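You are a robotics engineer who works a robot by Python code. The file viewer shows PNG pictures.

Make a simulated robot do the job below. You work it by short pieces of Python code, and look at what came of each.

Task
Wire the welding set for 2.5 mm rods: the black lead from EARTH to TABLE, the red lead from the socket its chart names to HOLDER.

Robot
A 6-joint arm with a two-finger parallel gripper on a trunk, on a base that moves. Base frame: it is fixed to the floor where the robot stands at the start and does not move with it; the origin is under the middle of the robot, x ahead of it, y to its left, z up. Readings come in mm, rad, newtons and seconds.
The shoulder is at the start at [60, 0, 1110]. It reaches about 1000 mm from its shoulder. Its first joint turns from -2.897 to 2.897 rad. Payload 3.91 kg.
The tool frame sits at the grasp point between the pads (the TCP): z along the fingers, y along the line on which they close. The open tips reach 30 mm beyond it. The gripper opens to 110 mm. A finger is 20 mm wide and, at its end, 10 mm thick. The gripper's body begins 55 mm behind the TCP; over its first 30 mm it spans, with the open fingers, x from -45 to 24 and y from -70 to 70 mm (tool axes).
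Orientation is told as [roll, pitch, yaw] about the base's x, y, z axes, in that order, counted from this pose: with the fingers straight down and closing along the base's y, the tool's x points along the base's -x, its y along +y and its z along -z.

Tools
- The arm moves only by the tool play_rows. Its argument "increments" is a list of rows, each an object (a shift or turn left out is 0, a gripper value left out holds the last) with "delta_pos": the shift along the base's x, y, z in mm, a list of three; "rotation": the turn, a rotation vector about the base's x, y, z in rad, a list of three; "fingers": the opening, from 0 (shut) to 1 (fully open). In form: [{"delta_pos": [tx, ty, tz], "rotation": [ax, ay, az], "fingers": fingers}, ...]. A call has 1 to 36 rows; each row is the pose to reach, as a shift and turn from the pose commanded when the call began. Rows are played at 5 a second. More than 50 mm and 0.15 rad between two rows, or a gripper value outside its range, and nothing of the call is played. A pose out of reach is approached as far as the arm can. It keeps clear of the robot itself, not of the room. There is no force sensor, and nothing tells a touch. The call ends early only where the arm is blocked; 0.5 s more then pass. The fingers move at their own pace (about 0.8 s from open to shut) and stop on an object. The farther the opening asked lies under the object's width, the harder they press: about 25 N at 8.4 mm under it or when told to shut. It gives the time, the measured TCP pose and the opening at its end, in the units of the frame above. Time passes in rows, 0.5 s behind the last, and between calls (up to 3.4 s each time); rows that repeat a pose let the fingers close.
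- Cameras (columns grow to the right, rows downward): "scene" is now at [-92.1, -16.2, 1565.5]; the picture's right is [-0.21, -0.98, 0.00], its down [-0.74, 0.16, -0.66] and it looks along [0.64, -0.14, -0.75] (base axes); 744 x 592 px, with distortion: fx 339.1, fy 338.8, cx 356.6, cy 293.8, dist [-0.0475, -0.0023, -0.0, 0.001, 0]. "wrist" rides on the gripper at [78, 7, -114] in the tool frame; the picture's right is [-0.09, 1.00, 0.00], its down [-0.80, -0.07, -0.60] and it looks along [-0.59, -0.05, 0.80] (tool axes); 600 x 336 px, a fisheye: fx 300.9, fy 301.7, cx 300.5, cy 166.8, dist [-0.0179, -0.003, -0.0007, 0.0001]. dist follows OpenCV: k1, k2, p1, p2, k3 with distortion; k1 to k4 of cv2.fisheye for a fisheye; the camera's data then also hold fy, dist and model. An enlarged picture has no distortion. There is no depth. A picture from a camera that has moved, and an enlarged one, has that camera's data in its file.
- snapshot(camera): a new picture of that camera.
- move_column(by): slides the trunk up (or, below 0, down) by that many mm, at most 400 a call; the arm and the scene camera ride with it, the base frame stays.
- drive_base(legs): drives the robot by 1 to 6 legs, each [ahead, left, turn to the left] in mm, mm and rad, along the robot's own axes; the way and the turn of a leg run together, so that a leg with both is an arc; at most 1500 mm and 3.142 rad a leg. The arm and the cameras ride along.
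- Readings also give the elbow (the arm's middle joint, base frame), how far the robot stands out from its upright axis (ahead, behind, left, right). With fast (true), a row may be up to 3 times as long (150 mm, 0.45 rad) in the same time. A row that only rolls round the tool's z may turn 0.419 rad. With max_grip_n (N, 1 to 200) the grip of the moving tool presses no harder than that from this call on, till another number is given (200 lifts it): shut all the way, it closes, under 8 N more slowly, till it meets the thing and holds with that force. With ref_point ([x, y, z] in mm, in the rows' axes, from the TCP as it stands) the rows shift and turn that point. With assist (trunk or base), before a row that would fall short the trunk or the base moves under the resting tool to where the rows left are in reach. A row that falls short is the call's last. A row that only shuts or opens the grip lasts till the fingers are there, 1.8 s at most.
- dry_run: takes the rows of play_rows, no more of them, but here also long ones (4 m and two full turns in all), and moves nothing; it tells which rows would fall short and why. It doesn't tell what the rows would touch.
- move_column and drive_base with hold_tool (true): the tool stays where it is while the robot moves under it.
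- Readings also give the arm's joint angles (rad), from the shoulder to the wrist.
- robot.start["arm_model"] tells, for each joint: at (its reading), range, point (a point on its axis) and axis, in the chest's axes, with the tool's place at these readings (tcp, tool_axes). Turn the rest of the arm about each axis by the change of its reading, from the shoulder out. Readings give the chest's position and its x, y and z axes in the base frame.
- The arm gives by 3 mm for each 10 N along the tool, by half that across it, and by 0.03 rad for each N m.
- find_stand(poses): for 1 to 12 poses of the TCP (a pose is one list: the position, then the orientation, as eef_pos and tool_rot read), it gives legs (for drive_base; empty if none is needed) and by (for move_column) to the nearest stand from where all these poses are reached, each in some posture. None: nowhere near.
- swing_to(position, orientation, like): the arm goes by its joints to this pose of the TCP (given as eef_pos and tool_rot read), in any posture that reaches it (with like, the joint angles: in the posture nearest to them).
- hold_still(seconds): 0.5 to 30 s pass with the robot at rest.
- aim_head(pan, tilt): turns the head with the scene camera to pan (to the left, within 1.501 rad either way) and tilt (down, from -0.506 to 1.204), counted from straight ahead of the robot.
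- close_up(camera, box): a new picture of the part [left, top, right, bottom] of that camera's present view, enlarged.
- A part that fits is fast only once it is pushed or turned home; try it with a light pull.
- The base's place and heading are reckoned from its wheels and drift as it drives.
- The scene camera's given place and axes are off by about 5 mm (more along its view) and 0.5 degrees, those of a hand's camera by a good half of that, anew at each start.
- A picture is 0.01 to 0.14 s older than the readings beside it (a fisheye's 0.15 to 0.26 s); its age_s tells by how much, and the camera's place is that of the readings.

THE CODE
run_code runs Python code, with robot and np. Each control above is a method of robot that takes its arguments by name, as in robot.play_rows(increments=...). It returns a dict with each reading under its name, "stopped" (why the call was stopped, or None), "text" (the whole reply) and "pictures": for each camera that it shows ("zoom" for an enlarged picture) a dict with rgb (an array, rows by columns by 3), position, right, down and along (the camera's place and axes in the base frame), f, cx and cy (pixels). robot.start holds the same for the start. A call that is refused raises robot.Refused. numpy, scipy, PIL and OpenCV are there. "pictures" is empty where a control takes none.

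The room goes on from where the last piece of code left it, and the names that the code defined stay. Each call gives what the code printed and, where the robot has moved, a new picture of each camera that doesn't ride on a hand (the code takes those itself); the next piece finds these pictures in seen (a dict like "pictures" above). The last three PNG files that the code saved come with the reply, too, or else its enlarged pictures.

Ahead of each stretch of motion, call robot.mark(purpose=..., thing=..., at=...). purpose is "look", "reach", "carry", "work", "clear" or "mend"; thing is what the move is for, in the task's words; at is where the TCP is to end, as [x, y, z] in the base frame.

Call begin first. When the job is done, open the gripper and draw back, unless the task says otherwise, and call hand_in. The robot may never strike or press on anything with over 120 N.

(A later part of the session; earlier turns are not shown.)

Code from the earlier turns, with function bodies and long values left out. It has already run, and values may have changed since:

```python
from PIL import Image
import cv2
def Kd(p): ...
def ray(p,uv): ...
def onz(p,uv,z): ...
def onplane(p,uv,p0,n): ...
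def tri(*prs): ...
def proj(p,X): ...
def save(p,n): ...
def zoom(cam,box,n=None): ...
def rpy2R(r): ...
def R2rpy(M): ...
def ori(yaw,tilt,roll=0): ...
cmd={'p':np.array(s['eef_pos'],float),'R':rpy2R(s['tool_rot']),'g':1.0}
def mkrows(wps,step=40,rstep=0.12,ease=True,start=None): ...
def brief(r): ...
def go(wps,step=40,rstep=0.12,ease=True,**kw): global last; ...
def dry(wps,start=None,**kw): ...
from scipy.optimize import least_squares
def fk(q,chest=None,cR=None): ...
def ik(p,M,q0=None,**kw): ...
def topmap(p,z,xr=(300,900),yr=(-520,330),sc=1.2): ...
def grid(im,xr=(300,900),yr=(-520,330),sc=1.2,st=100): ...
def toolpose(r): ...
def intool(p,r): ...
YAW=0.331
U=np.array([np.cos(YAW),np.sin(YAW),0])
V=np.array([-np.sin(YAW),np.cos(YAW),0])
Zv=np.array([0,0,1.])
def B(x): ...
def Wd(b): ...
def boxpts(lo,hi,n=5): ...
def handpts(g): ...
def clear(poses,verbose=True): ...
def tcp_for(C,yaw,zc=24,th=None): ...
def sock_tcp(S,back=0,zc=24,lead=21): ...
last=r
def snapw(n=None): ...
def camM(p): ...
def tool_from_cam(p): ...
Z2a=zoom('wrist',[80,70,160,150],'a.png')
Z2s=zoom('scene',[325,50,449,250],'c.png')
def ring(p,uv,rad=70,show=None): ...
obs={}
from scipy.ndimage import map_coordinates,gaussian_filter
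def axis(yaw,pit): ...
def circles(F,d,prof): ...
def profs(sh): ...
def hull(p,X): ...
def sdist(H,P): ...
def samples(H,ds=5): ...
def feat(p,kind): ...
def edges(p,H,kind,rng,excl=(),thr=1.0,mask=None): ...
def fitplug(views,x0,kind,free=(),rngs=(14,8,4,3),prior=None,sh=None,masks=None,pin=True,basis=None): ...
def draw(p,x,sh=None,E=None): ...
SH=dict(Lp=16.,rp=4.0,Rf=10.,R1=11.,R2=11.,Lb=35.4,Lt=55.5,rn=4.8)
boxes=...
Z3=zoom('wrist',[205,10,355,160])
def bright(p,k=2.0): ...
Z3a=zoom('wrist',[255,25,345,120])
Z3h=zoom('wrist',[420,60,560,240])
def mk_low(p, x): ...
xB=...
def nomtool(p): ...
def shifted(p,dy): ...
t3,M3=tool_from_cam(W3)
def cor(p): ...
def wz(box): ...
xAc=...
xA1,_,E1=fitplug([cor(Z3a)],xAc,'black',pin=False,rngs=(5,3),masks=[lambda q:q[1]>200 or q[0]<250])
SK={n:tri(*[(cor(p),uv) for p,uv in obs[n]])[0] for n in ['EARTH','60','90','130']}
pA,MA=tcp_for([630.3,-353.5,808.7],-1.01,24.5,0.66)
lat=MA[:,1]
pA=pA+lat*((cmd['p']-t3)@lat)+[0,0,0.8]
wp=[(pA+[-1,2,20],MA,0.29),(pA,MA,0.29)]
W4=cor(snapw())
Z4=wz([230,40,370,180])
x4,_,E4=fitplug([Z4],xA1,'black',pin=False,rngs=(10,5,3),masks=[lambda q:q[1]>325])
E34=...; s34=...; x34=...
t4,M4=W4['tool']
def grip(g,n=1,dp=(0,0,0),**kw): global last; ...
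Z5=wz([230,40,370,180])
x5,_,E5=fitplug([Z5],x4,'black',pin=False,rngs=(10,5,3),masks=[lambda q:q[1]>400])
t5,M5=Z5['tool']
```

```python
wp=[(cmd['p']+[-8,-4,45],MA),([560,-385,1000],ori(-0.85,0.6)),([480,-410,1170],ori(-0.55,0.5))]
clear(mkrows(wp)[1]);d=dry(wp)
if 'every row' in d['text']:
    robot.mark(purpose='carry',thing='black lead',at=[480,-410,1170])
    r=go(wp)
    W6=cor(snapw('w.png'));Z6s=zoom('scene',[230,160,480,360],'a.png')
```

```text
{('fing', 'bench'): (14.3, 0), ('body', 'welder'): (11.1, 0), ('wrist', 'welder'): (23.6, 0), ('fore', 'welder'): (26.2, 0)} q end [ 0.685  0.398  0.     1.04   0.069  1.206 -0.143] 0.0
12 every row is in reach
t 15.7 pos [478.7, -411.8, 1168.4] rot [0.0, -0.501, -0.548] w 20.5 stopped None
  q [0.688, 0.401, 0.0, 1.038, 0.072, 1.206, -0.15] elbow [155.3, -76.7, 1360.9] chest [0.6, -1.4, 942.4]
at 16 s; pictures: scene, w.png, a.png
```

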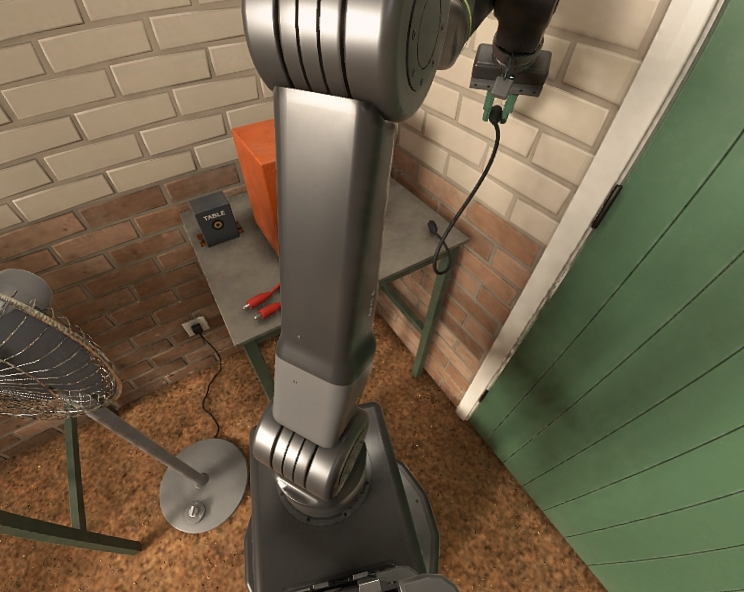

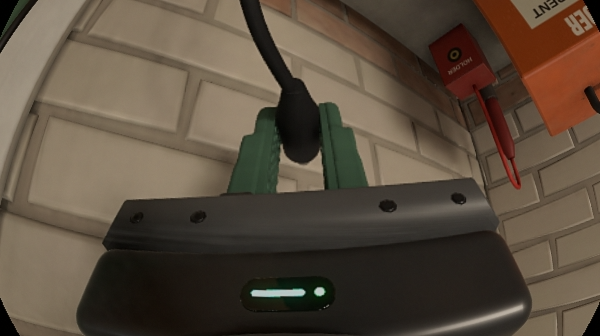

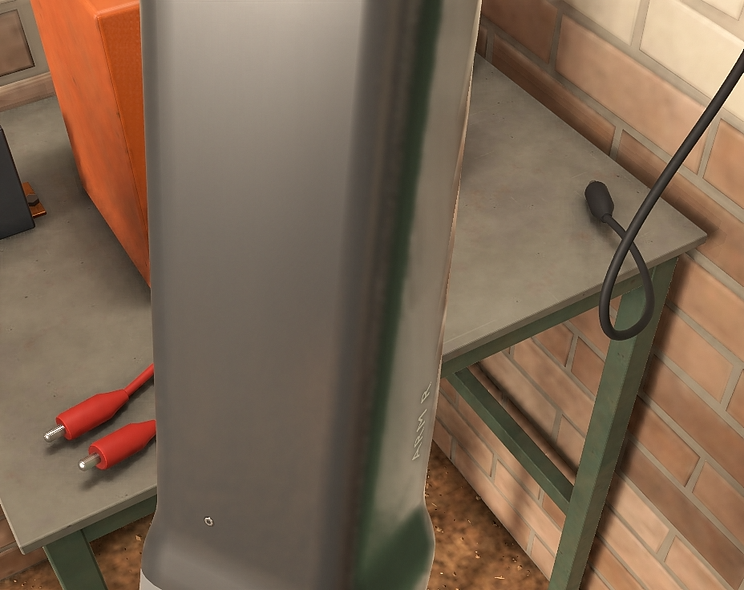

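```python
S6=seen['scene']
Z6h=wz([415,10,535,200]);Z6hs=wz([430,30,480,80]);e=ring(Z6hs,(300,300),130);print(e);obs['HOLDER']=[(Z6hs,e[0][0])]
Z6=wz([230,40,370,180])
Z6p=zoom('scene',[450,50,570,150],'b.png')
Image.fromarray(np.hstack([bright(Z6h,1.6),bright(Z6hs,1.6),bright(Z6)])).save('a.png')
print('holder socket on plane',[B(onplane(Z6hs,e[0][0],Wd([u,0,0]),U)) for u in (155,160,165)])
print('holder corner',B(onz(cor(Z3h),(194,244),800)))
print('B plug',B(onz(Z6s,(596,186),812)),B(onz(Z6s,(606,219),808)))
```

```text
[((262.8731384277344, 324.5471496582031), (65.1845932006836, 107.3254165649414), 48.95480728149414), ((261.9563903808594, 323.9195556640625), (38.98945617675781, 64.49081420898438), 48.8605842590332)]
holder socket on plane [array([ 155.   , -246.813,  863.888]), array([ 160.   , -248.037,  859.651]), array([ 165.   , -249.261,  855.414])]
holder corner [ 161.701 -290.277  800.   ]
B plug [ -69.569 -267.332  812.   ] [-109.695 -247.017  808.   ]
at 16 s; pictures: b.png, a.png
```

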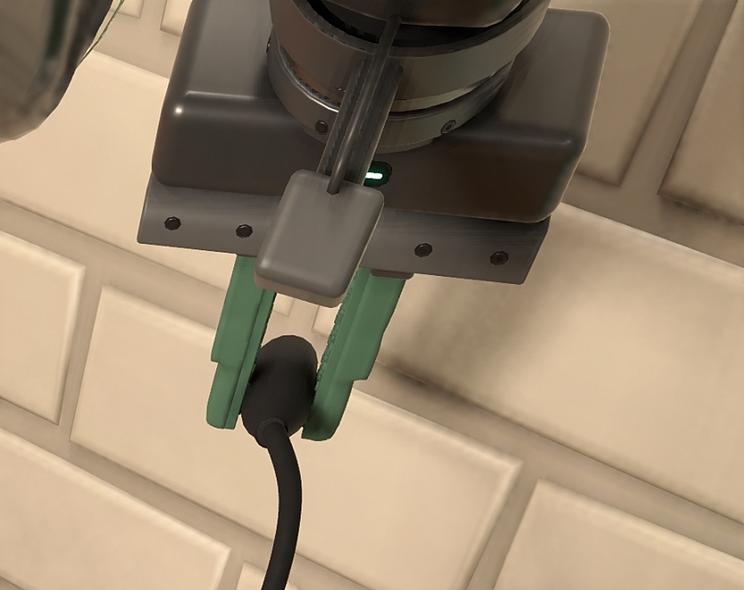

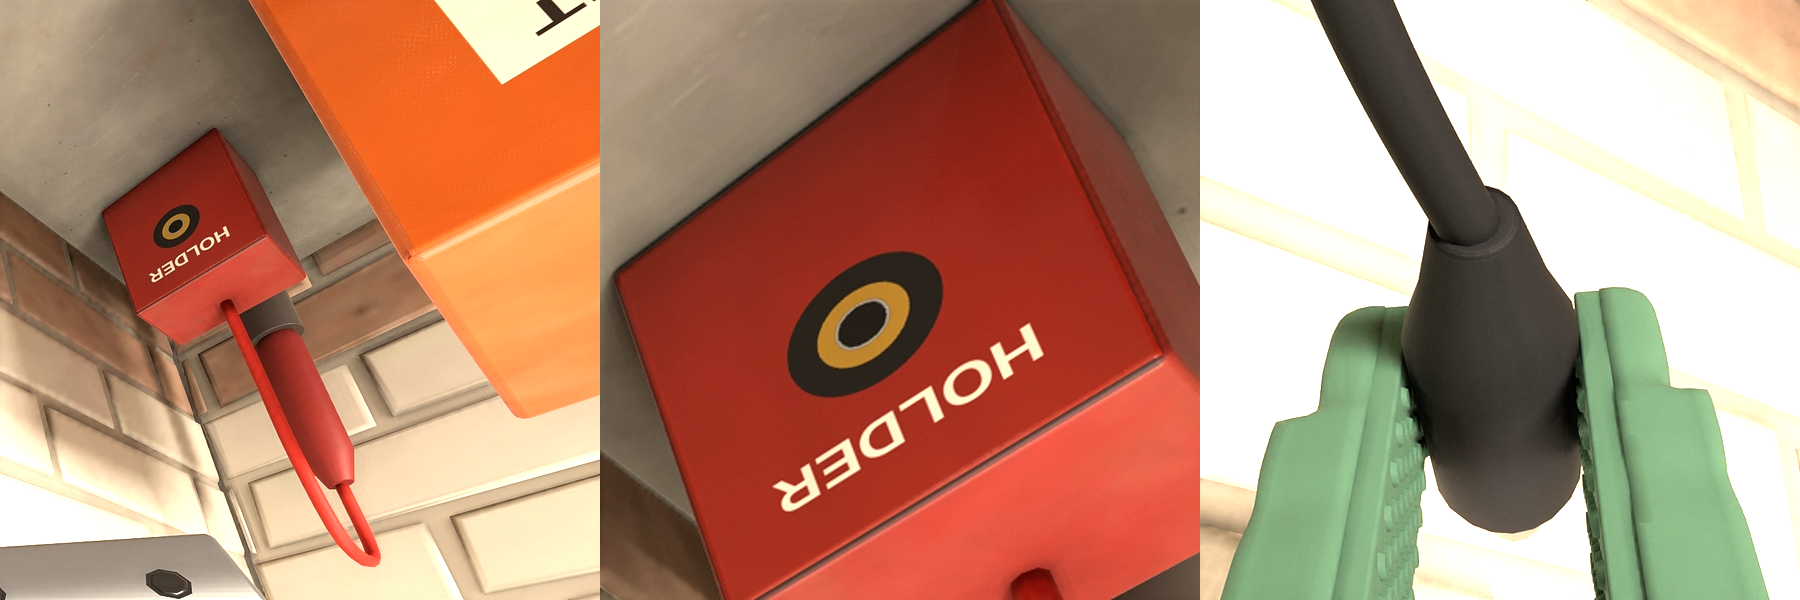

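```python
def inhand(p,Ft,dt,kind,mask,rngs=(6,4,3),sh=None):
    t,M=p['tool'];d=M@dt;x0=np.r_[t+M@Ft,np.arctan2(d[1],d[0]),np.arcsin(d[2])]
    x,_,E=fitplug([p],x0,kind,pin=False,rngs=rngs,masks=[mask],sh=sh,prior=lambda F,d:np.array([300*(M.T@d)[1]]))
    F=M.T@(x[:3]-t);d=M.T@axis(x[3],x[4]);print('in hand',F,d,'tilt',round(np.arctan2(d[2],-d[0]),3))
    return F,d,draw(dict(p,rgb=bright(p,1.5)),x,sh,E[0])
Ft,dt,im=inhand(Z6,np.array([-18.86,-0.2,32.7]),np.array([-0.883,0,0.469]),'black',lambda q:q[1]<300 or q[1]>490)
Image.fromarray(im).save('a.png')
def plugpose(Fw,Ft,dt,yaw=None,pitch=0.):
    M=ori(YAW if yaw is None else yaw,np.arctan2(dt[2],-dt[0])+pitch);return np.array(Fw)-M@Ft,M
FtA,dtA=np.array([-18.86,-0.2,32.7]),np.array([-0.883,0,0.469])
pE,ME=plugpose(SK['EARTH']+[0,0,1]-50*U,FtA,dtA);print(pE,B(pE))
wp=[([525,-280,1090],ori(-0.2,0.49)),([505,-110,965],ori(0.22,0.49)),(pE+[-8,-5,25],ME),(pE,ME)]
clear(mkrows(wp+[(pE+50*U,ME)])[1]);d=dry(wp)
```

```text
F [ 504.534 -425.689 1151.431] yaw,pitch [-0.555 -0.042] rms mm 0.141 {}
in hand [-17.516  -0.01   31.105] [-0.858 -0.006  0.514] tilt 0.54
[486.078 -37.639 878.367] [-82.7   109.269 878.367]
{('fing', 'welder'): (9.8, 15), ('body', 'welder'): (37.3, 15), ('wrist', 'welder'): (26.4, 15)} q end [-0.029  0.474  0.     1.8    0.347  0.419 -0.588] 0.0
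15 every row is in reach
at 16 s; pictures: scene, a.png
```

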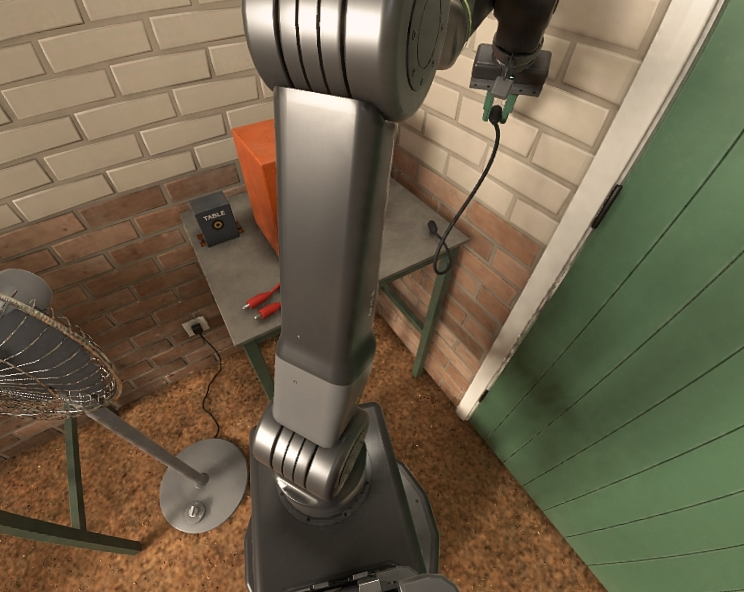

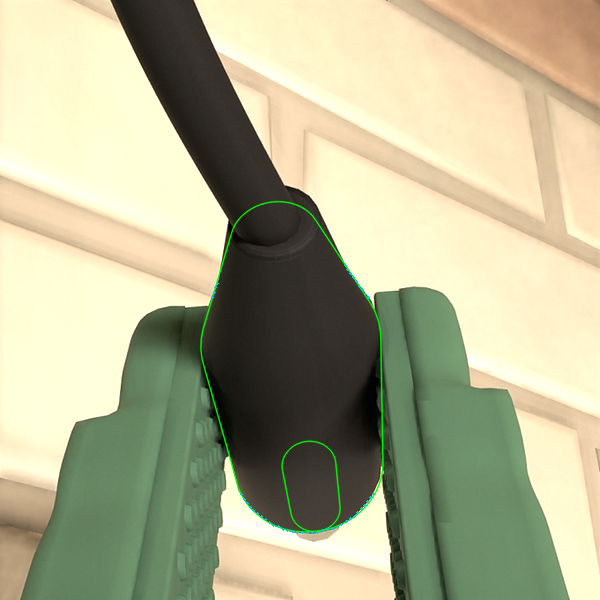

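```python
robot.mark(purpose='carry',thing='black lead to EARTH',at=(pE+50*U).tolist())
r=go(wp)
W7=cor(snapw('w.png'));Z7=wz([230,60,370,200]);Z7b=wz([270,140,330,200])
Image.fromarray(np.hstack([bright(Z7,1.4),bright(Z7b,1.4)])).save('a.png');print(W7['tool'][0],R2rpy(W7['tool'][1]),cmd['p'])
```

```text
t 19.8 pos [485.6, -36.1, 877.0] rot [0.0, -0.488, 0.327] w 20.6 stopped None
  q [0.023, 0.398, 0.0, 1.909, 0.426, 0.401, -0.707] elbow [181.0, -1.9, 1354.9] chest [1.0, -0.7, 940.5]
[484.533 -36.081 878.003] [ 0.002 -0.488  0.328] [486.078 -37.639 878.367]
at 20 s; pictures: scene, w.png, a.png
```

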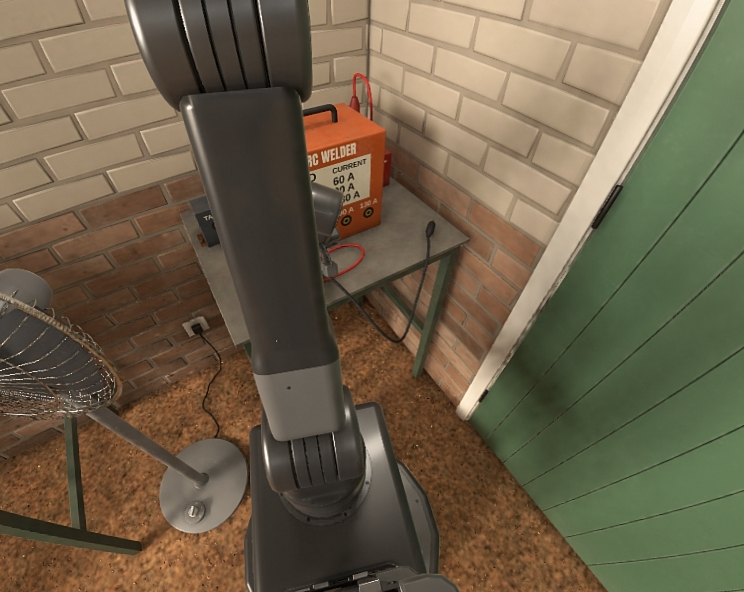

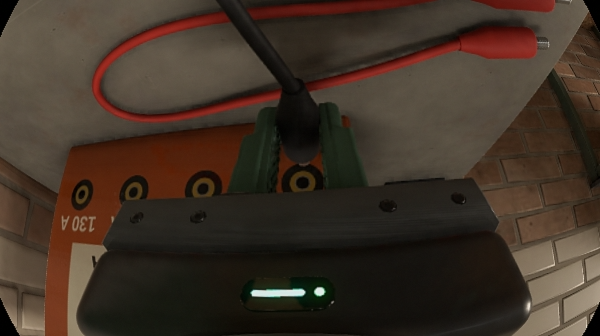

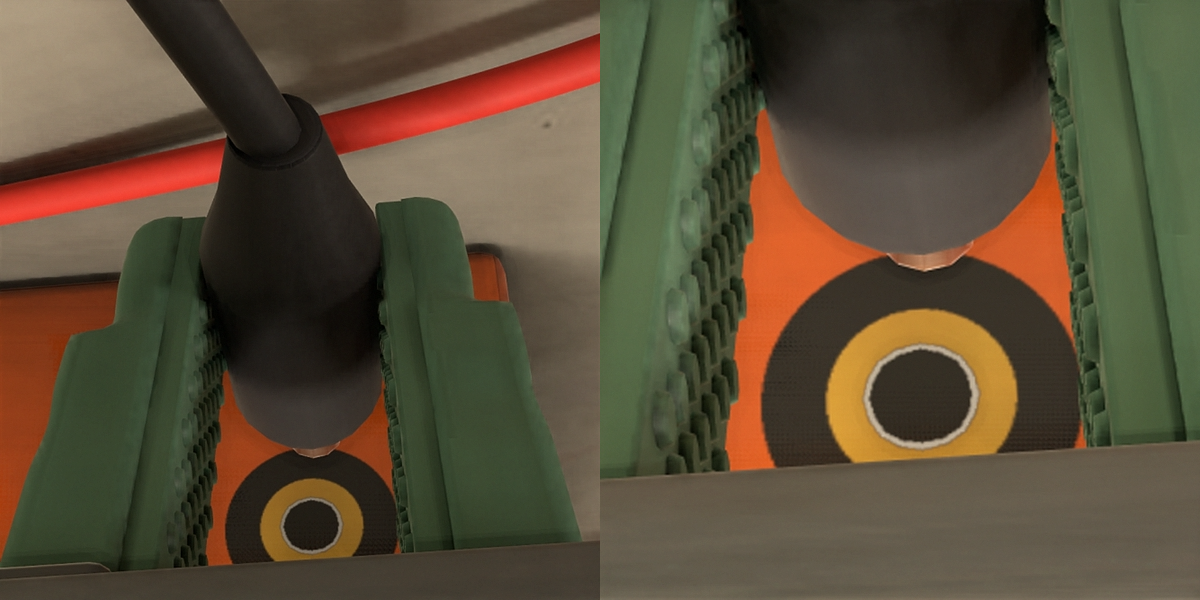

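```python
S7=seen['scene']
def ringpts(p,uv,rad,keep=None):
    """sub-pixel points on the brass ring's outer edge"""
    im=gaussian_filter(p['rgb'].astype(float),(1,1,0));f=im[...,0]+im[...,1]-1.2*im[...,2];out=[]
    for a in np.linspace(0,2*np.pi,90,endpoint=False):
        ts=np.arange(0.3*rad,rad,.25);L=np.array(uv)+ts[:,None]*np.array([np.cos(a),np.sin(a)])
        v=map_coordinates(f,[L[:,1],L[:,0]],order=1,mode='nearest');rgb=np.stack([map_coordinates(im[...,k],[L[:,1],L[:,0]],order=1,mode='nearest') for k in range(3)],1)
        yel=(rgb[:,1]>0.55*rgb[:,0])&(rgb[:,2]<0.5*rgb[:,0])&(rgb[:,0]>rgb[:,1])&(v>0.7*v.max())
        if yel.sum()<4: continue
        i=np.where(yel)[0];i0=i[len(i)//2];hi=np.median(v[i]);j=i[-1]
        seg=v[j:j+40]
        if len(seg)<20:continue
        lo=seg.min()
        if lo>0.45*hi: continue
        k=j+np.argmax(seg<(hi+lo)/2);fr=(v[k-1]-(hi+lo)/2)/(v[k-1]-v[k]+1e-9);q=L[k-1]+np.clip(fr,0,1)*(L[k]-L[k-1])
        if keep is None or keep(q):out.append(q)
    return np.array(out)
def ringfit(p,pts,S0_,Rr=None,n=U):
    """circle in a plane with normal n: with Rr given, the depth is free; else the plane goes through S0_"""
    rays=[ray(p,q) for q in pts];o=rays[0][0];D=np.array([r_[1] for r_ in rays]);e1=np.cross(Zv,n)
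    def f(x):
        c=S0_+x[0]*e1+x[1]*Zv+(x[2]*n if Rr else 0);P=o+D*(((c-o)@n)/(D@n))[:,None]
        return np.linalg.norm(P-c,axis=1)-(Rr or x[2])
    r_=least_squares(f,[0,0,0 if Rr else 8],loss='soft_l1',f_scale=0.05);x=r_.x
    return S0_+x[0]*e1+x[1]*Zv+(x[2]*n if Rr else 0),(Rr or x[2]),float(np.median(abs(r_.fun)))
for n in ['EARTH','60','90','130']:
    for p,uv in obs[n][:2]:
        pc=cor(p);rad=1.5*8.5*p['f']/np.linalg.norm(SK[n]-p['position']);c,Rr,e=ringfit(pc,ringpts(pc,uv,rad*1.1),SK[n]);print(n,B(c),round(Rr,3),round(e,3))
pts=ringpts(Z7b,(321,396),125,keep=lambda q:q[1]<450)
c,Rr,e=ringfit(Z7b,pts,SK['EARTH']);print('now',B(c),Rr,e,len(pts))
Z7o={}
for n,uv in [('60',(204,186)),('90',(134,190)),('130',(81,193))]:
    p=wz([uv[0]-28,uv[1]-28,uv[0]+28,uv[1]+28]);Z7o[n]=p;u0=proj(p,SK[n])[0];e=ring(p,u0,140);pp=ringpts(p,e[0][0],150);print(n,[ (B(a[0]),a[1:]) for a in [ringfit(p,pp,SK[n])]],len(pp))
```

```text
EARTH [ -0.704 109.006 857.168] 9.612 0.038
EARTH [ -0.704 109.069 857.331] 9.612 0.039
60 [ -0.401  30.311 856.313] 9.713 0.025
60 [ -0.401  30.416 856.311] 9.702 0.025
90 [ -0.598 -38.577 856.017] 9.689 0.018
90 [ -0.598 -38.586 855.787] 10.074 0.07
130 [  -0.777 -107.48   855.695] 9.704 0.019
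130 [  -0.777 -107.357  855.638] 10.092 0.056
now [ -0.704 107.612 859.529] 9.598225248150687 0.01623468250266047 62
60 [(array([ -0.401,  28.567, 858.884]), (np.float64(9.529654246226128), 0.21602664526134419))] 90
90 [(array([ -0.598, -40.436, 858.728]), (np.float64(9.534094134271763), 0.16301374623908682))] 90
130 [(array([  -0.777, -109.508,  858.694]), (np.float64(9.702490763532955), 0.021223173457769917))] 86
at 20 s; pictures: 065_zoom.png, 066_zoom.png, 067_zoom.png
```

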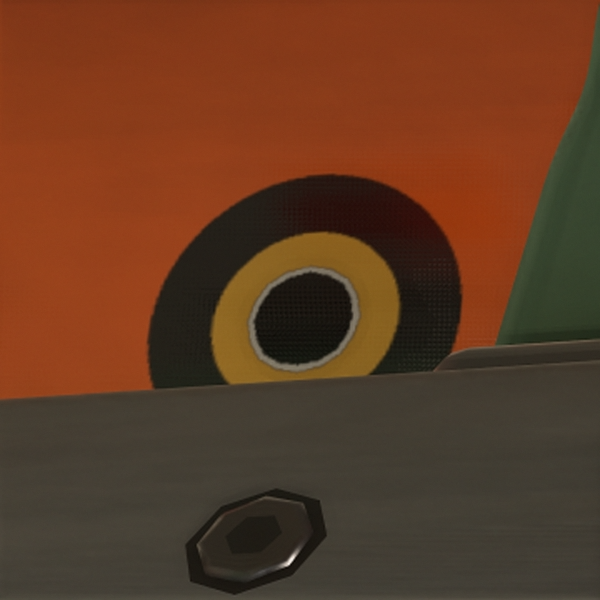

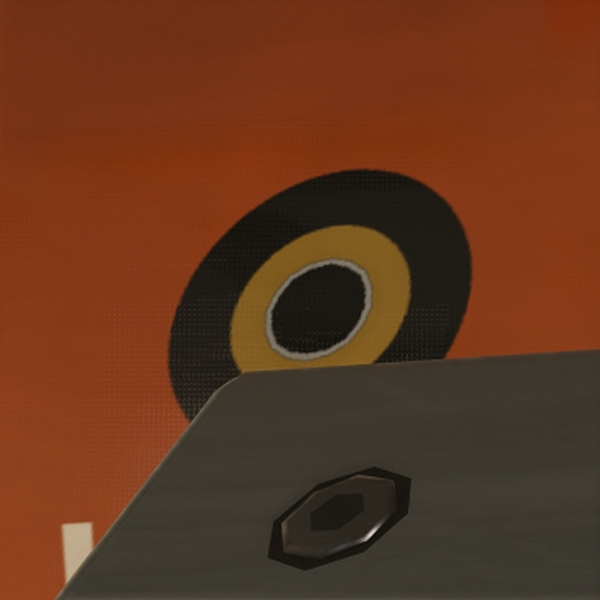

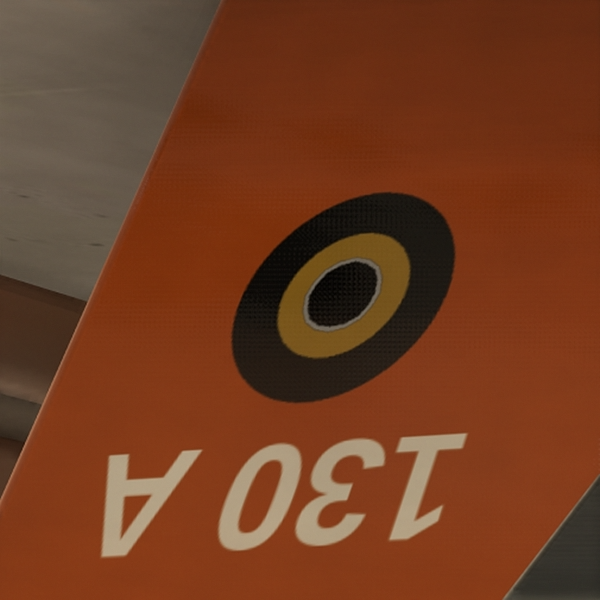

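```python
SE,_,_=ringfit(Z7b,pts,SK['EARTH'],Rr=9.63);print(B(SE))
t7,M7=W7['tool'];Fw=t7+M7@FtA;dw=M7@dtA;print('F',B(Fw),'dir',dw@U,dw@V,dw[2],'tip',B(Fw+17*dw))
delta=SE-3.5*U-(Fw+17*dw);print('delta',delta@U,delta@V,delta[2])
robot.mark(purpose='carry',thing='black lead to EARTH',at=(cmd['p']+delta).tolist())
r=go([(cmd['p']+delta,cmd['R'])],step=12)
Z8=wz([270,125,335,190]);t8,M8=Z8['tool'];print(t8,cmd['p'])
def overlay(p,Ft,dt,S=None,k=1.4):
    t,M=p['tool'];d=M@dt;x=np.r_[t+M@Ft,np.arctan2(d[1],d[0]),np.arcsin(d[2])]
    im=draw(dict(p,rgb=bright(p,k)),x)
    if S is not None:
        for rr in(9.63,5.0):cv2.polylines(im,[(proj(p,circles(S,U,[(0,rr)]))*8).astype(np.int32)],True,(0,200,255),1,cv2.LINE_AA,3)
    return np.hstack([bright(p,k),im])
Image.fromarray(overlay(Z8,FtA,dtA,SE)).save('a.png')
```

```text
[ -0.02  107.575 859.247]
F [-51.657 111.004 857.975] dir 0.9998221787062849 -0.002364089629254728 0.00014848313807116432 tip [-34.66  110.964 857.977]
delta 31.13960661243176 -3.389205602129852 1.2695499926758202
t 21.3 pos [516.9, -30.3, 877.4] rot [0.0, -0.488, 0.327] w 20.6 stopped None
  q [0.002, 0.445, 0.0, 1.836, 0.38, 0.421, -0.644] elbow [197.8, 0.3, 1350.9] chest [1.1, -0.7, 940.5]
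[515.327 -29.237 878.104] [516.629 -30.724 879.636]
at 21 s; pictures: scene, a.png
```

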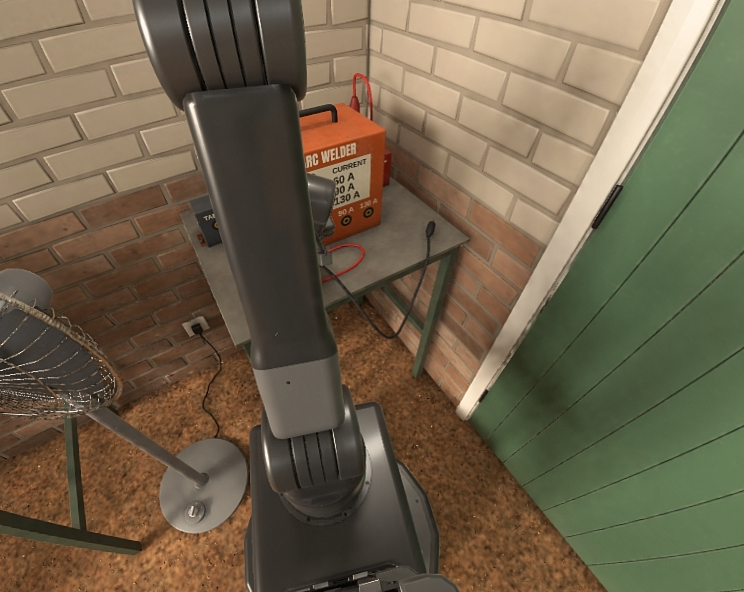

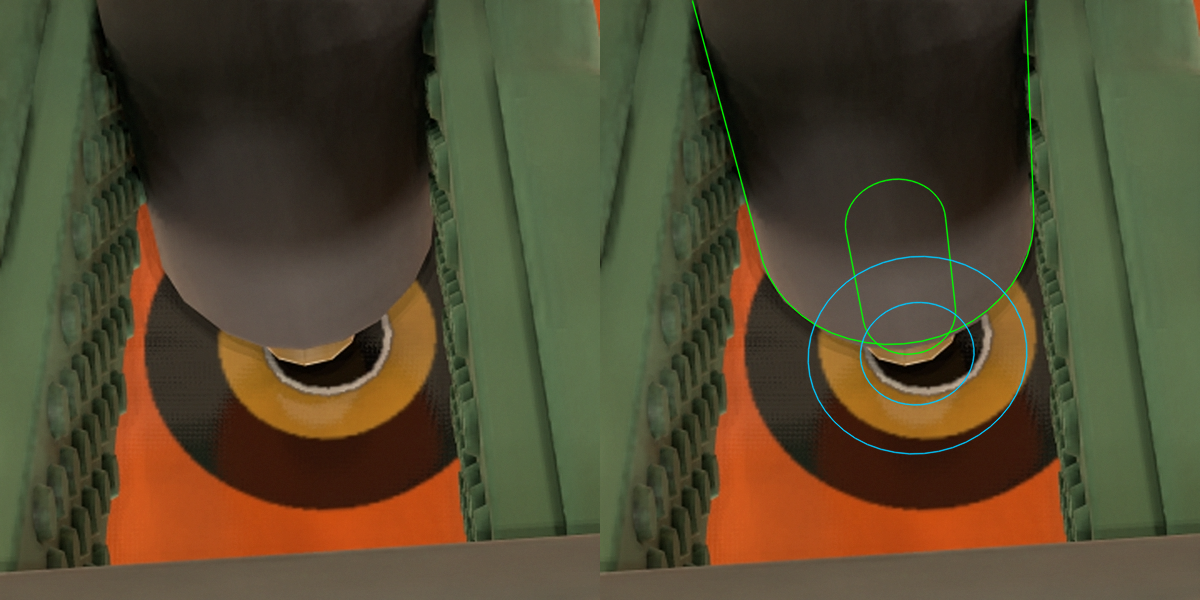

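```python
pts=ringpts(Z8,(327,341),135,keep=lambda q:q[1]>335 or (q[0]>420 and q[1]>300))
S8,_,e=ringfit(Z8,pts,SE,Rr=9.63);S8b,rb,_=ringfit(Z8,pts,SE);print(B(S8),e,len(pts),B(S8b),rb)
Fw=t8+M8@FtA;dw=M8@dtA;print('tip',B(Fw+17*dw))
# the pin's visible end, laid on the cylinder of the pin
for uv in [(269,349),(277,358),(306,365),(336,358),(353,341)]:
    X=onplane(Z8,uv,Fw+17*dw,dw)-(Fw+17*dw);print(uv,round(X@V,2),round(X[2],2),round(np.linalg.norm(X),2))
```

```text
[  0.689 108.495 857.557] 0.02027117115852839 51 [ -0.02  108.524 857.909] 9.59116455127583
tip [ -3.35  107.312 857.992]
(269, 349) -3.68 2.21 4.29
(277, 358) -3.02 3.12 4.35
(306, 365) -0.55 3.98 4.02
(336, 358) 2.06 3.52 4.08
(353, 341) 3.61 2.01 4.13
at 21 s; pictures: none, as the robot has not moved
```

```python
p0=cmd['p']+1.3*V-0.2*Zv
robot.mark(purpose='work',thing='black plug into EARTH',at=(p0+23*U).tolist())
def rowsto(ps,g=None,**kw):
    global last
    g=cmd['g'] if g is None else g
    r=robot.play_rows(increments=[{'delta_pos':(np.array(p)-cmd['p']).tolist(),'fingers':g} for p in ps],**kw);last=r;cmd['p']=np.array(ps[-1]);cmd['g']=g;brief(r)
    if r['stopped']:print(r['text'])
    return r
r=rowsto([p0+U*k for k in (0.5,3,7,12,17,21,23.5)])
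Z9=wz([260,110,345,195]);t9,M9=Z9['tool'];print('cmd',B(cmd['p']),'read',B(r['eef_pos']),'cam',B(t9),'F',B(t9+M9@FtA))
Image.fromarray(overlay(Z9,FtA,dtA,S8b)).save('a.png')
```

```text
t 23.0 pos [533.9, -23.3, 879.2] rot [0.002, -0.477, 0.327] w 20.5 stopped None
  q [-0.021, 0.478, 0.0, 1.789, 0.337, 0.438, -0.581] elbow [213.8, 5.4, 1345.0] chest [-0.7, -0.4, 942.0]
cmd [-28.06  107.179 879.436] read [-32.814 107.288 879.2  ] cam [-33.883 109.092 877.889] F [ -2.121 108.873 857.49 ]
at 23 s; pictures: scene, a.png
```

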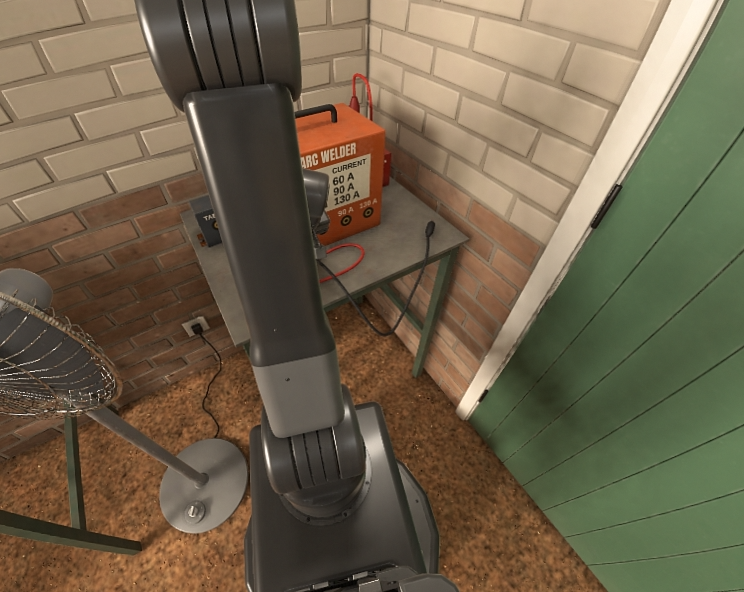

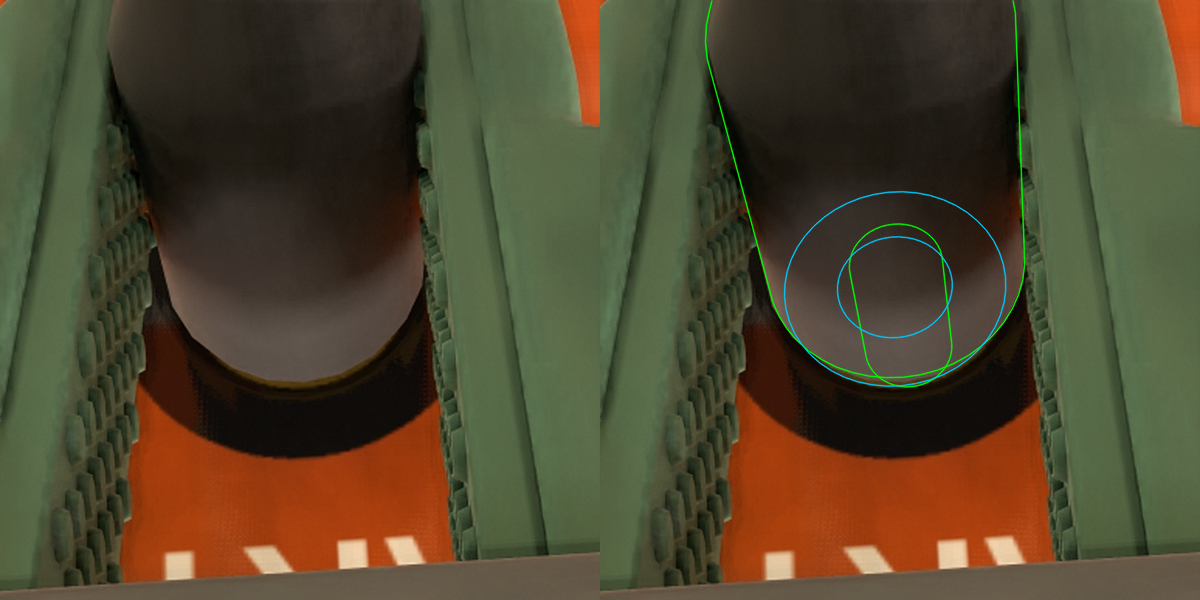

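```python
r=rowsto([cmd['p']+U*k for k in (1.5,3)])
Z10=wz([260,110,345,195]);t9,M9=Z10['tool'];print('cmd',B(cmd['p']),'read',B(r['eef_pos']),'cam',B(t9),'F',B(t9+M9@FtA))
Image.fromarray(np.hstack([bright(Z9,1.8),bright(Z10,1.8)])).save('a.png')
```

```text
t 23.6 pos [534.4, -23.2, 879.3] rot [0.004, -0.477, 0.325] w 20.5 stopped None
  q [-0.023, 0.48, 0.0, 1.785, 0.332, 0.442, -0.576] elbow [214.0, 1.7, 1343.9] chest [-1.4, -1.3, 942.1]
cmd [-25.06  107.179 879.436] read [-32.308 107.22  879.3  ] cam [-33.46  108.685 878.436] F [ -1.791 108.455 857.892]
at 24 s; pictures: scene, a.png
```

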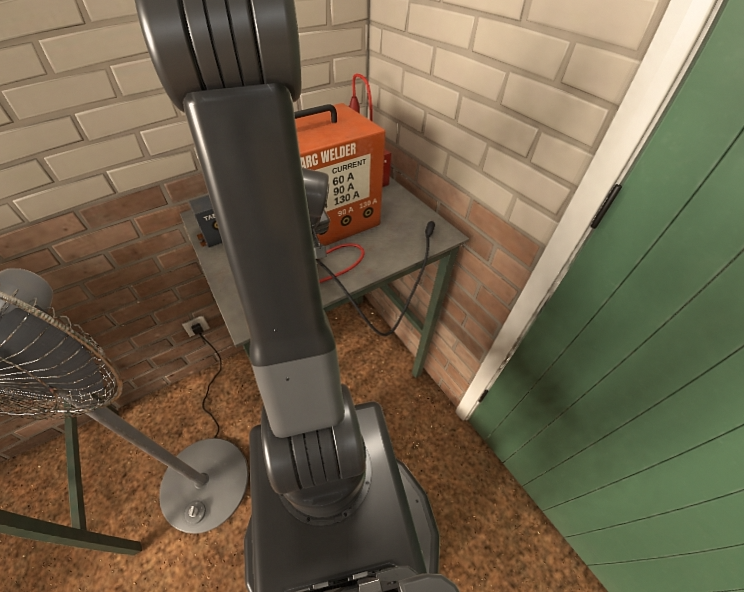

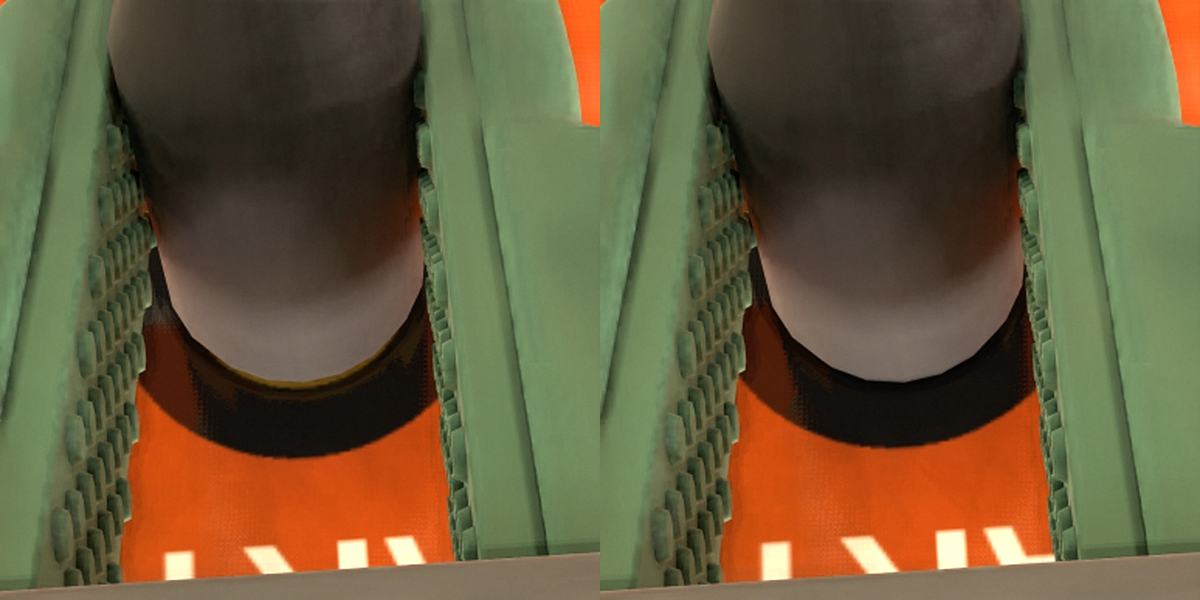

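```python
def darkedge(p,c,r0,r1,angs):
    im=gaussian_filter(p['rgb'].astype(float),(1,1,0));f=im[...,0];out=[]
    for a in angs:
        ts=np.arange(r0,r1,.25);L=np.array(c)+ts[:,None]*np.array([np.cos(a),np.sin(a)]);v=map_coordinates(f,[L[:,1],L[:,0]],order=1,mode='nearest')
        g=np.gradient(v);out.append(L[np.argmax(g)])
    return np.array(out)
pe=darkedge(Z8,(327,341),140,205,np.linspace(0.95,2.6,30));print('black ring radius',[round(np.linalg.norm(onplane(Z8,q,S8b,U)-S8b),2) for q in pe[::3]])
RB=np.median([np.linalg.norm(onplane(Z8,q,S8b,U)-S8b) for q in pe])
def gap(p,Ft,dt,c,angs,r0=130,r1=200):
    t,M=p['tool'];Fw=t+M@Ft;pe=darkedge(p,c,r0,r1,angs)
    def f(x): S=Fw+x[0]*U+x[1]*V;return np.array([np.linalg.norm(onplane(p,q,S,U)-S)-RB for q in pe])
    o=least_squares(f,[0,0],loss='soft_l1',f_scale=.1);return o.x,np.median(abs(o.fun))
print(gap(Z9,FtA,dtA,(295,290),np.linspace(0.85,2.4,30)),gap(Z10,FtA,dtA,(293,280),np.linspace(0.85,2.4,30)))
Image.fromarray(overlay(Z10,FtA,dtA,t9+M9@FtA)).save('a.png')
```

```text
black ring radius [np.float64(16.19), np.float64(16.23), np.float64(16.2), np.float64(16.16), np.float64(16.22), np.float64(16.13), np.float64(16.17), np.float64(16.16), np.float64(16.15), np.float64(16.13)]
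(array([ 3.475, -0.116]), np.float64(0.0235541692281398)) (array([ 1.402, -0.13 ]), np.float64(0.024492493550585692))
at 24 s; pictures: a.png
```

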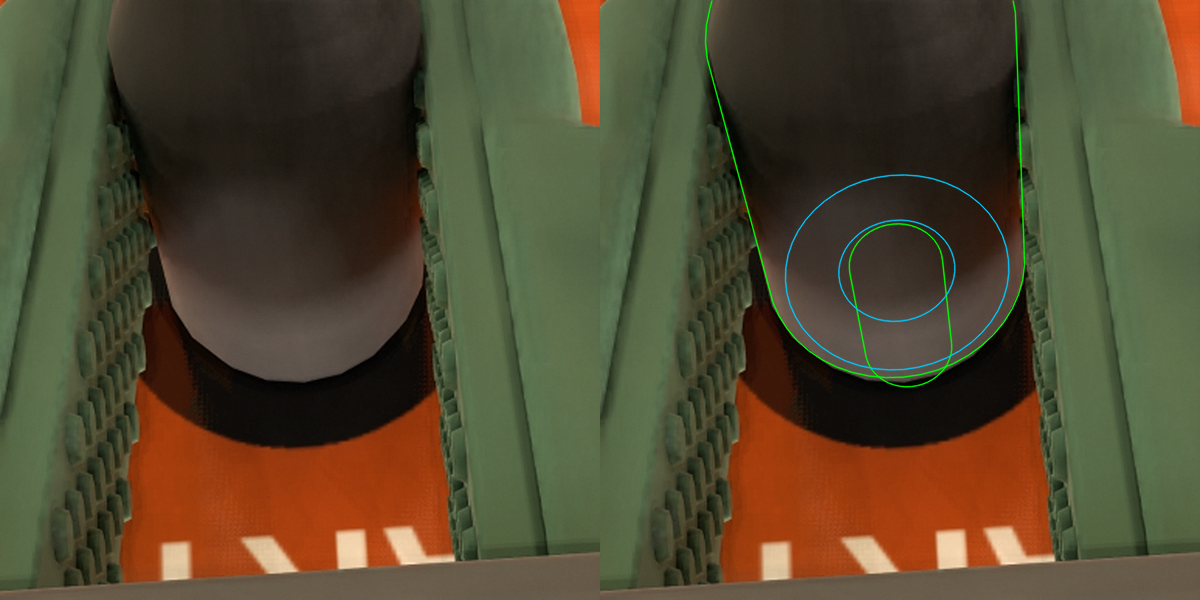

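```python
r=rowsto([cmd['p']+U*k for k in (1.5,2.5)])
Z11=wz([260,110,345,195]);t9,M9=Z11['tool'];print('cmd',B(cmd['p']),'read',B(r['eef_pos']),'cam',B(t9),'F',B(t9+M9@FtA))
print(gap(Z11,FtA,dtA,(293,280),np.linspace(0.85,2.4,30)))
Image.fromarray(np.hstack([bright(Z10,1.8),bright(Z11,1.8)])).save('a.png')
```

```text
t 24.2 pos [534.3, -23.6, 879.5] rot [0.004, -0.473, 0.328] w 20.5 stopped None
  q [-0.023, 0.482, 0.0, 1.782, 0.33, 0.447, -0.572] elbow [216.7, 2.8, 1348.3] chest [-1.1, -0.4, 942.5]
cmd [-22.56  107.179 879.436] read [-32.533 106.874 879.5  ] cam [-32.943 107.99  879.367] F [ -1.3   107.86  858.781]
(array([ 1.304, -0.114]), np.float64(0.02469764487419468))
at 24 s; pictures: scene, a.png
```

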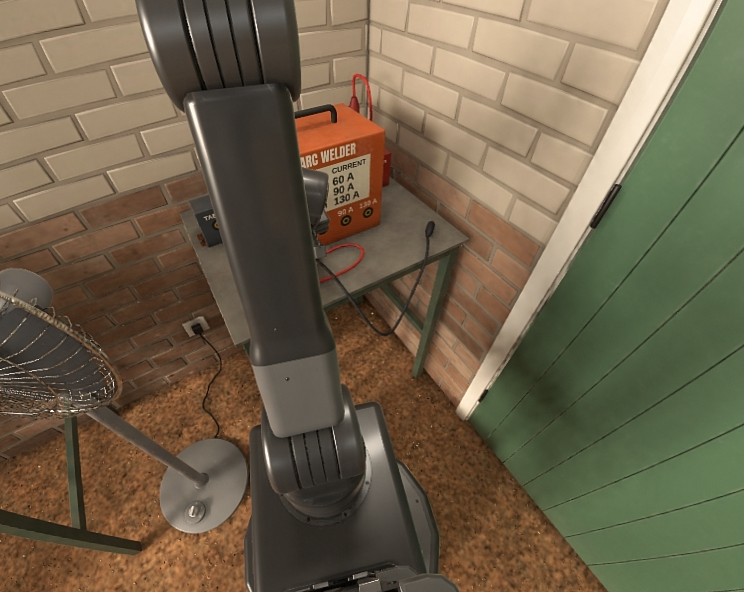

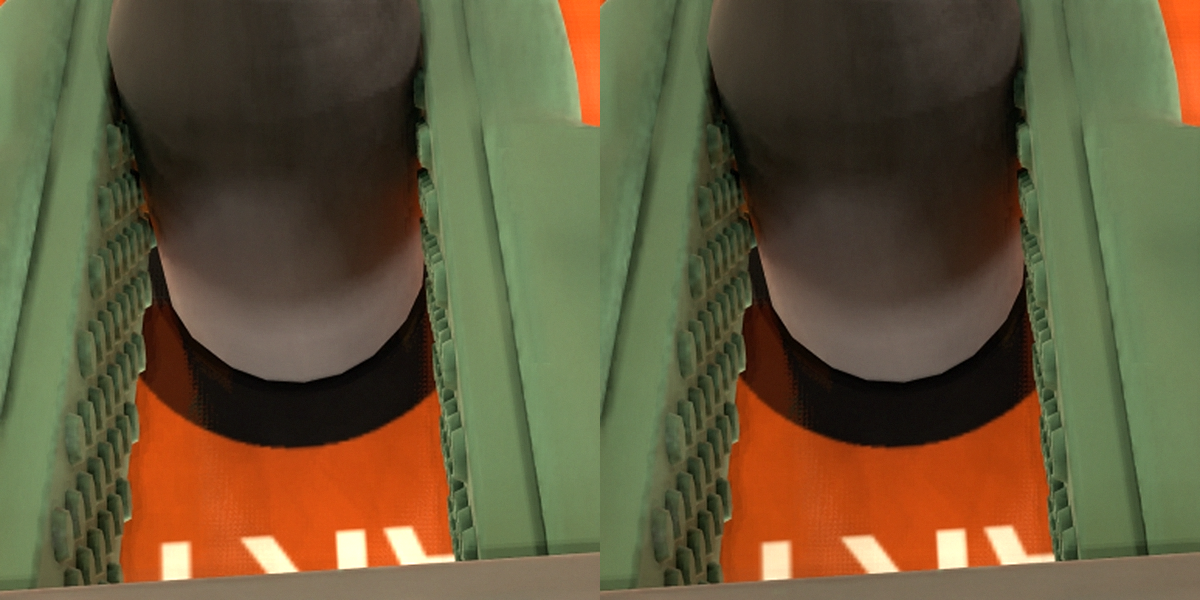

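```python
r=rowsto([cmd['p']-U*k for k in (5,9.5,11.7)])
Z12=wz([260,110,345,195]);t9,M9=Z12['tool'];print('cmd',B(cmd['p']),'read',B(r['eef_pos']),'cam',B(t9))
print(gap(Z12,FtA,dtA,(293,280),np.linspace(0.85,2.4,30)))
S12=seen['scene'];ZB=zoom('scene',[395,195,475,275],'b.png')
Image.fromarray(np.hstack([bright(Z11,1.8),bright(Z12,1.8)])).save('a.png')
```

```text
t 25.1 pos [534.1, -23.8, 879.0] rot [0.001, -0.486, 0.332] w 20.5 stopped None
  q [-0.016, 0.475, 0.0, 1.794, 0.356, 0.431, -0.607] elbow [213.4, 4.6, 1345.7] chest [2.0, -0.2, 942.0]
cmd [-34.26  107.179 879.436] read [-32.787 106.75  879.   ] cam [-33.985 108.099 879.338]
(array([ 1.42 , -0.054]), np.float64(0.023365702259845023))
at 25 s; pictures: scene, b.png, a.png
```

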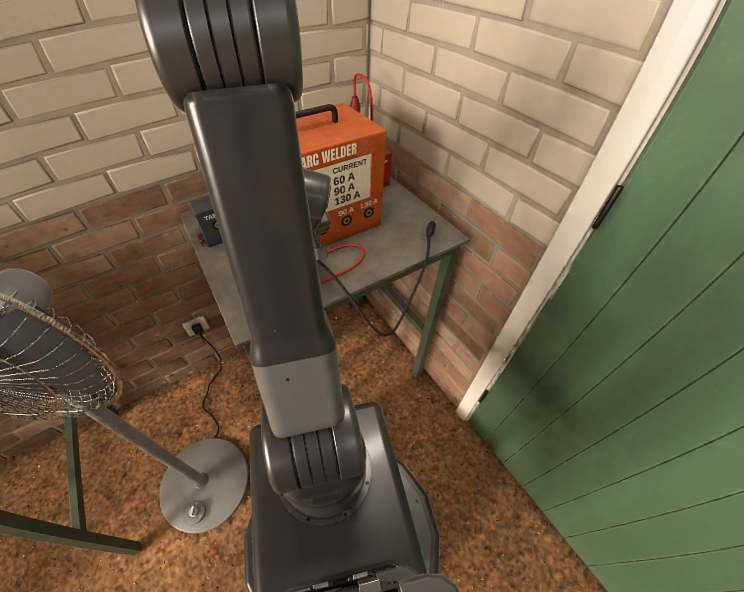

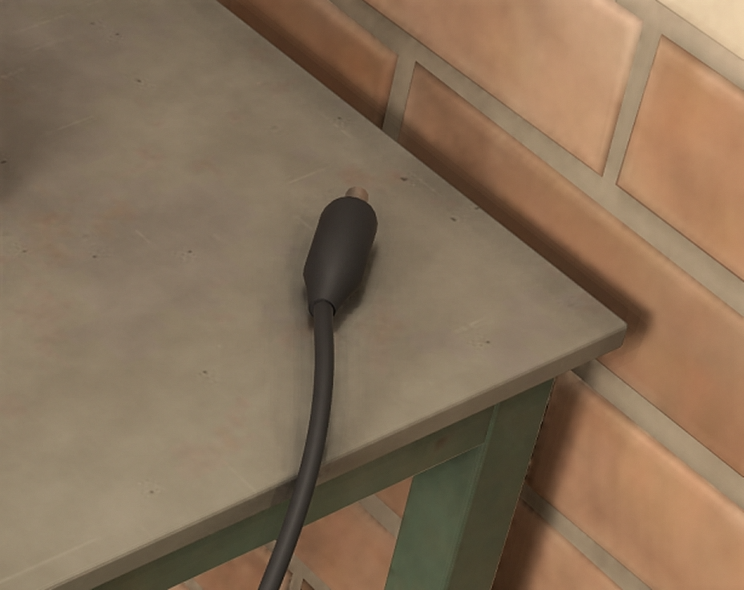

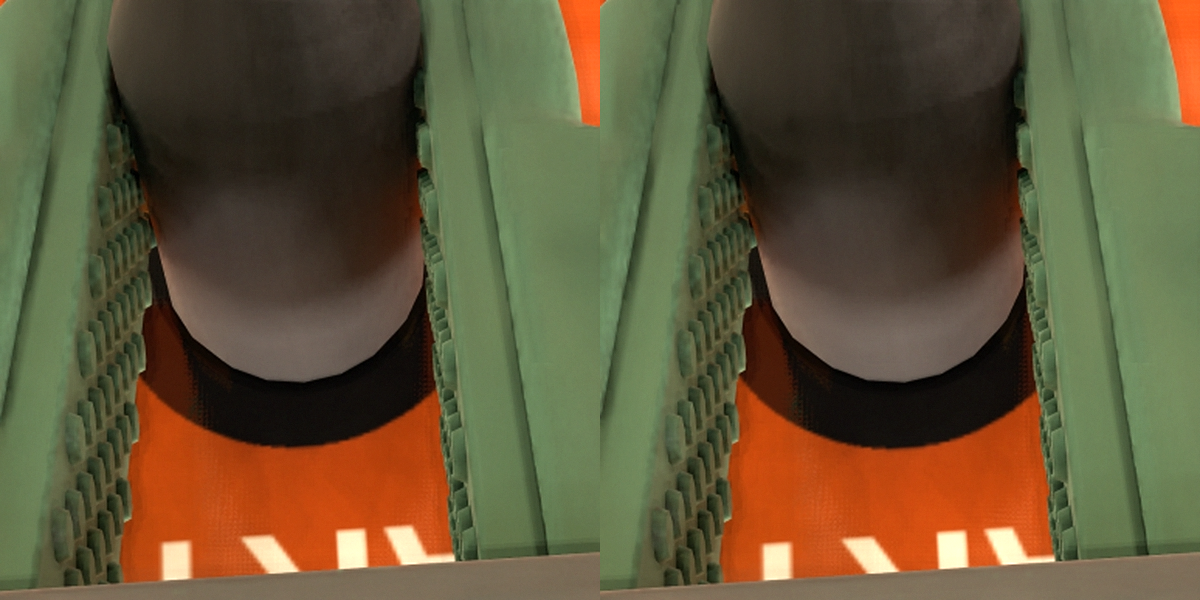

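```python
SKt={n:Wd([0,B(SK[n])[1]-1.5,858.5]) for n in SK}
Zs=zoom('scene',[330,195,390,245]);save(Zs,'a.png')
o90=ring(Zs,proj(Zs,SKt['90'])[0],70)[0][0];o130=ring(Zs,proj(Zs,SKt['130'])[0],70)[0][0]
print(o90,proj(Zs,SKt['90']),o130,proj(Zs,SKt['130']))
def mis(p,uv,X): o,v=ray(p,uv);return X-(o+v*((X-o)@v))
SOFF=(mis(Zs,o90,SKt['90'])+mis(Zs,o130,SKt['130']))/2;print(SOFF)
def scor(p): return dict(p,position=p['position']+SOFF)
print('old B neck by scene',onz(scor(Z2s),(461,546),809),'by wrist',xB[:3]-55.5*axis(xB[3],xB[4]))
tipB=onz(scor(ZB),(358,192),817);neckB=onz(scor(ZB),(321,309),807);print(tipB,neckB,np.linalg.norm(tipB-neckB),np.arctan2(*(tipB-neckB)[[1,0]]))
yB=np.arctan2(*(tipB-neckB)[[1,0]]);dB=axis(yB,0.12);CB=(tipB+neckB)/2-1.5*dB;CB[2]=812.7
pB,MB=tcp_for(CB,yB,23.5,0.6);print(pB,B(pB))
pn=cmd['p']+1.5*U
up=pn-cmd['R'][:,2]*35+[0,0,25]
wp=[(up,cmd['R'],0.4),([520,-170,950],ori(0.05,0.53),0.42),(pB+[-15,5,75],ori(yB,0.58),0.42),(pB+[-6,2,50],MB,0.42)]
st=dict(cmd,p=pn,g=0.4);clear(mkrows(wp+[(pB,MB)],start=st)[1]);d=dry(wp)
```

```text
(216.42691040039062, 304.4237060546875) [[250.472 312.681]] (475.9786682128906, 208.7363739013672) [[511.899 215.794]]
[-2.722 -7.456 -1.394]
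old B neck by scene [ 575.215 -344.638  809.   ] by wrist [ 575.732 -344.943  802.819]
[ 616.547 -398.791  817.   ] [ 564.993 -366.548  807.   ] 61.623710439157946 -0.5588932480082938
[ 578.257 -374.844  832.095] [-105.112 -239.589  832.095]
{('fing', 'welder'): (13.5, 0), ('fing', 'bench'): (1.7, 14), ('body', 'welder'): (41.0, 0), ('wrist', 'welder'): (30.1, 0)} q end [ 0.518  0.813  0.     1.485 -0.095  0.244  0.127] 0.0
13 every row is in reach
at 25 s; pictures: scene, a.png
```

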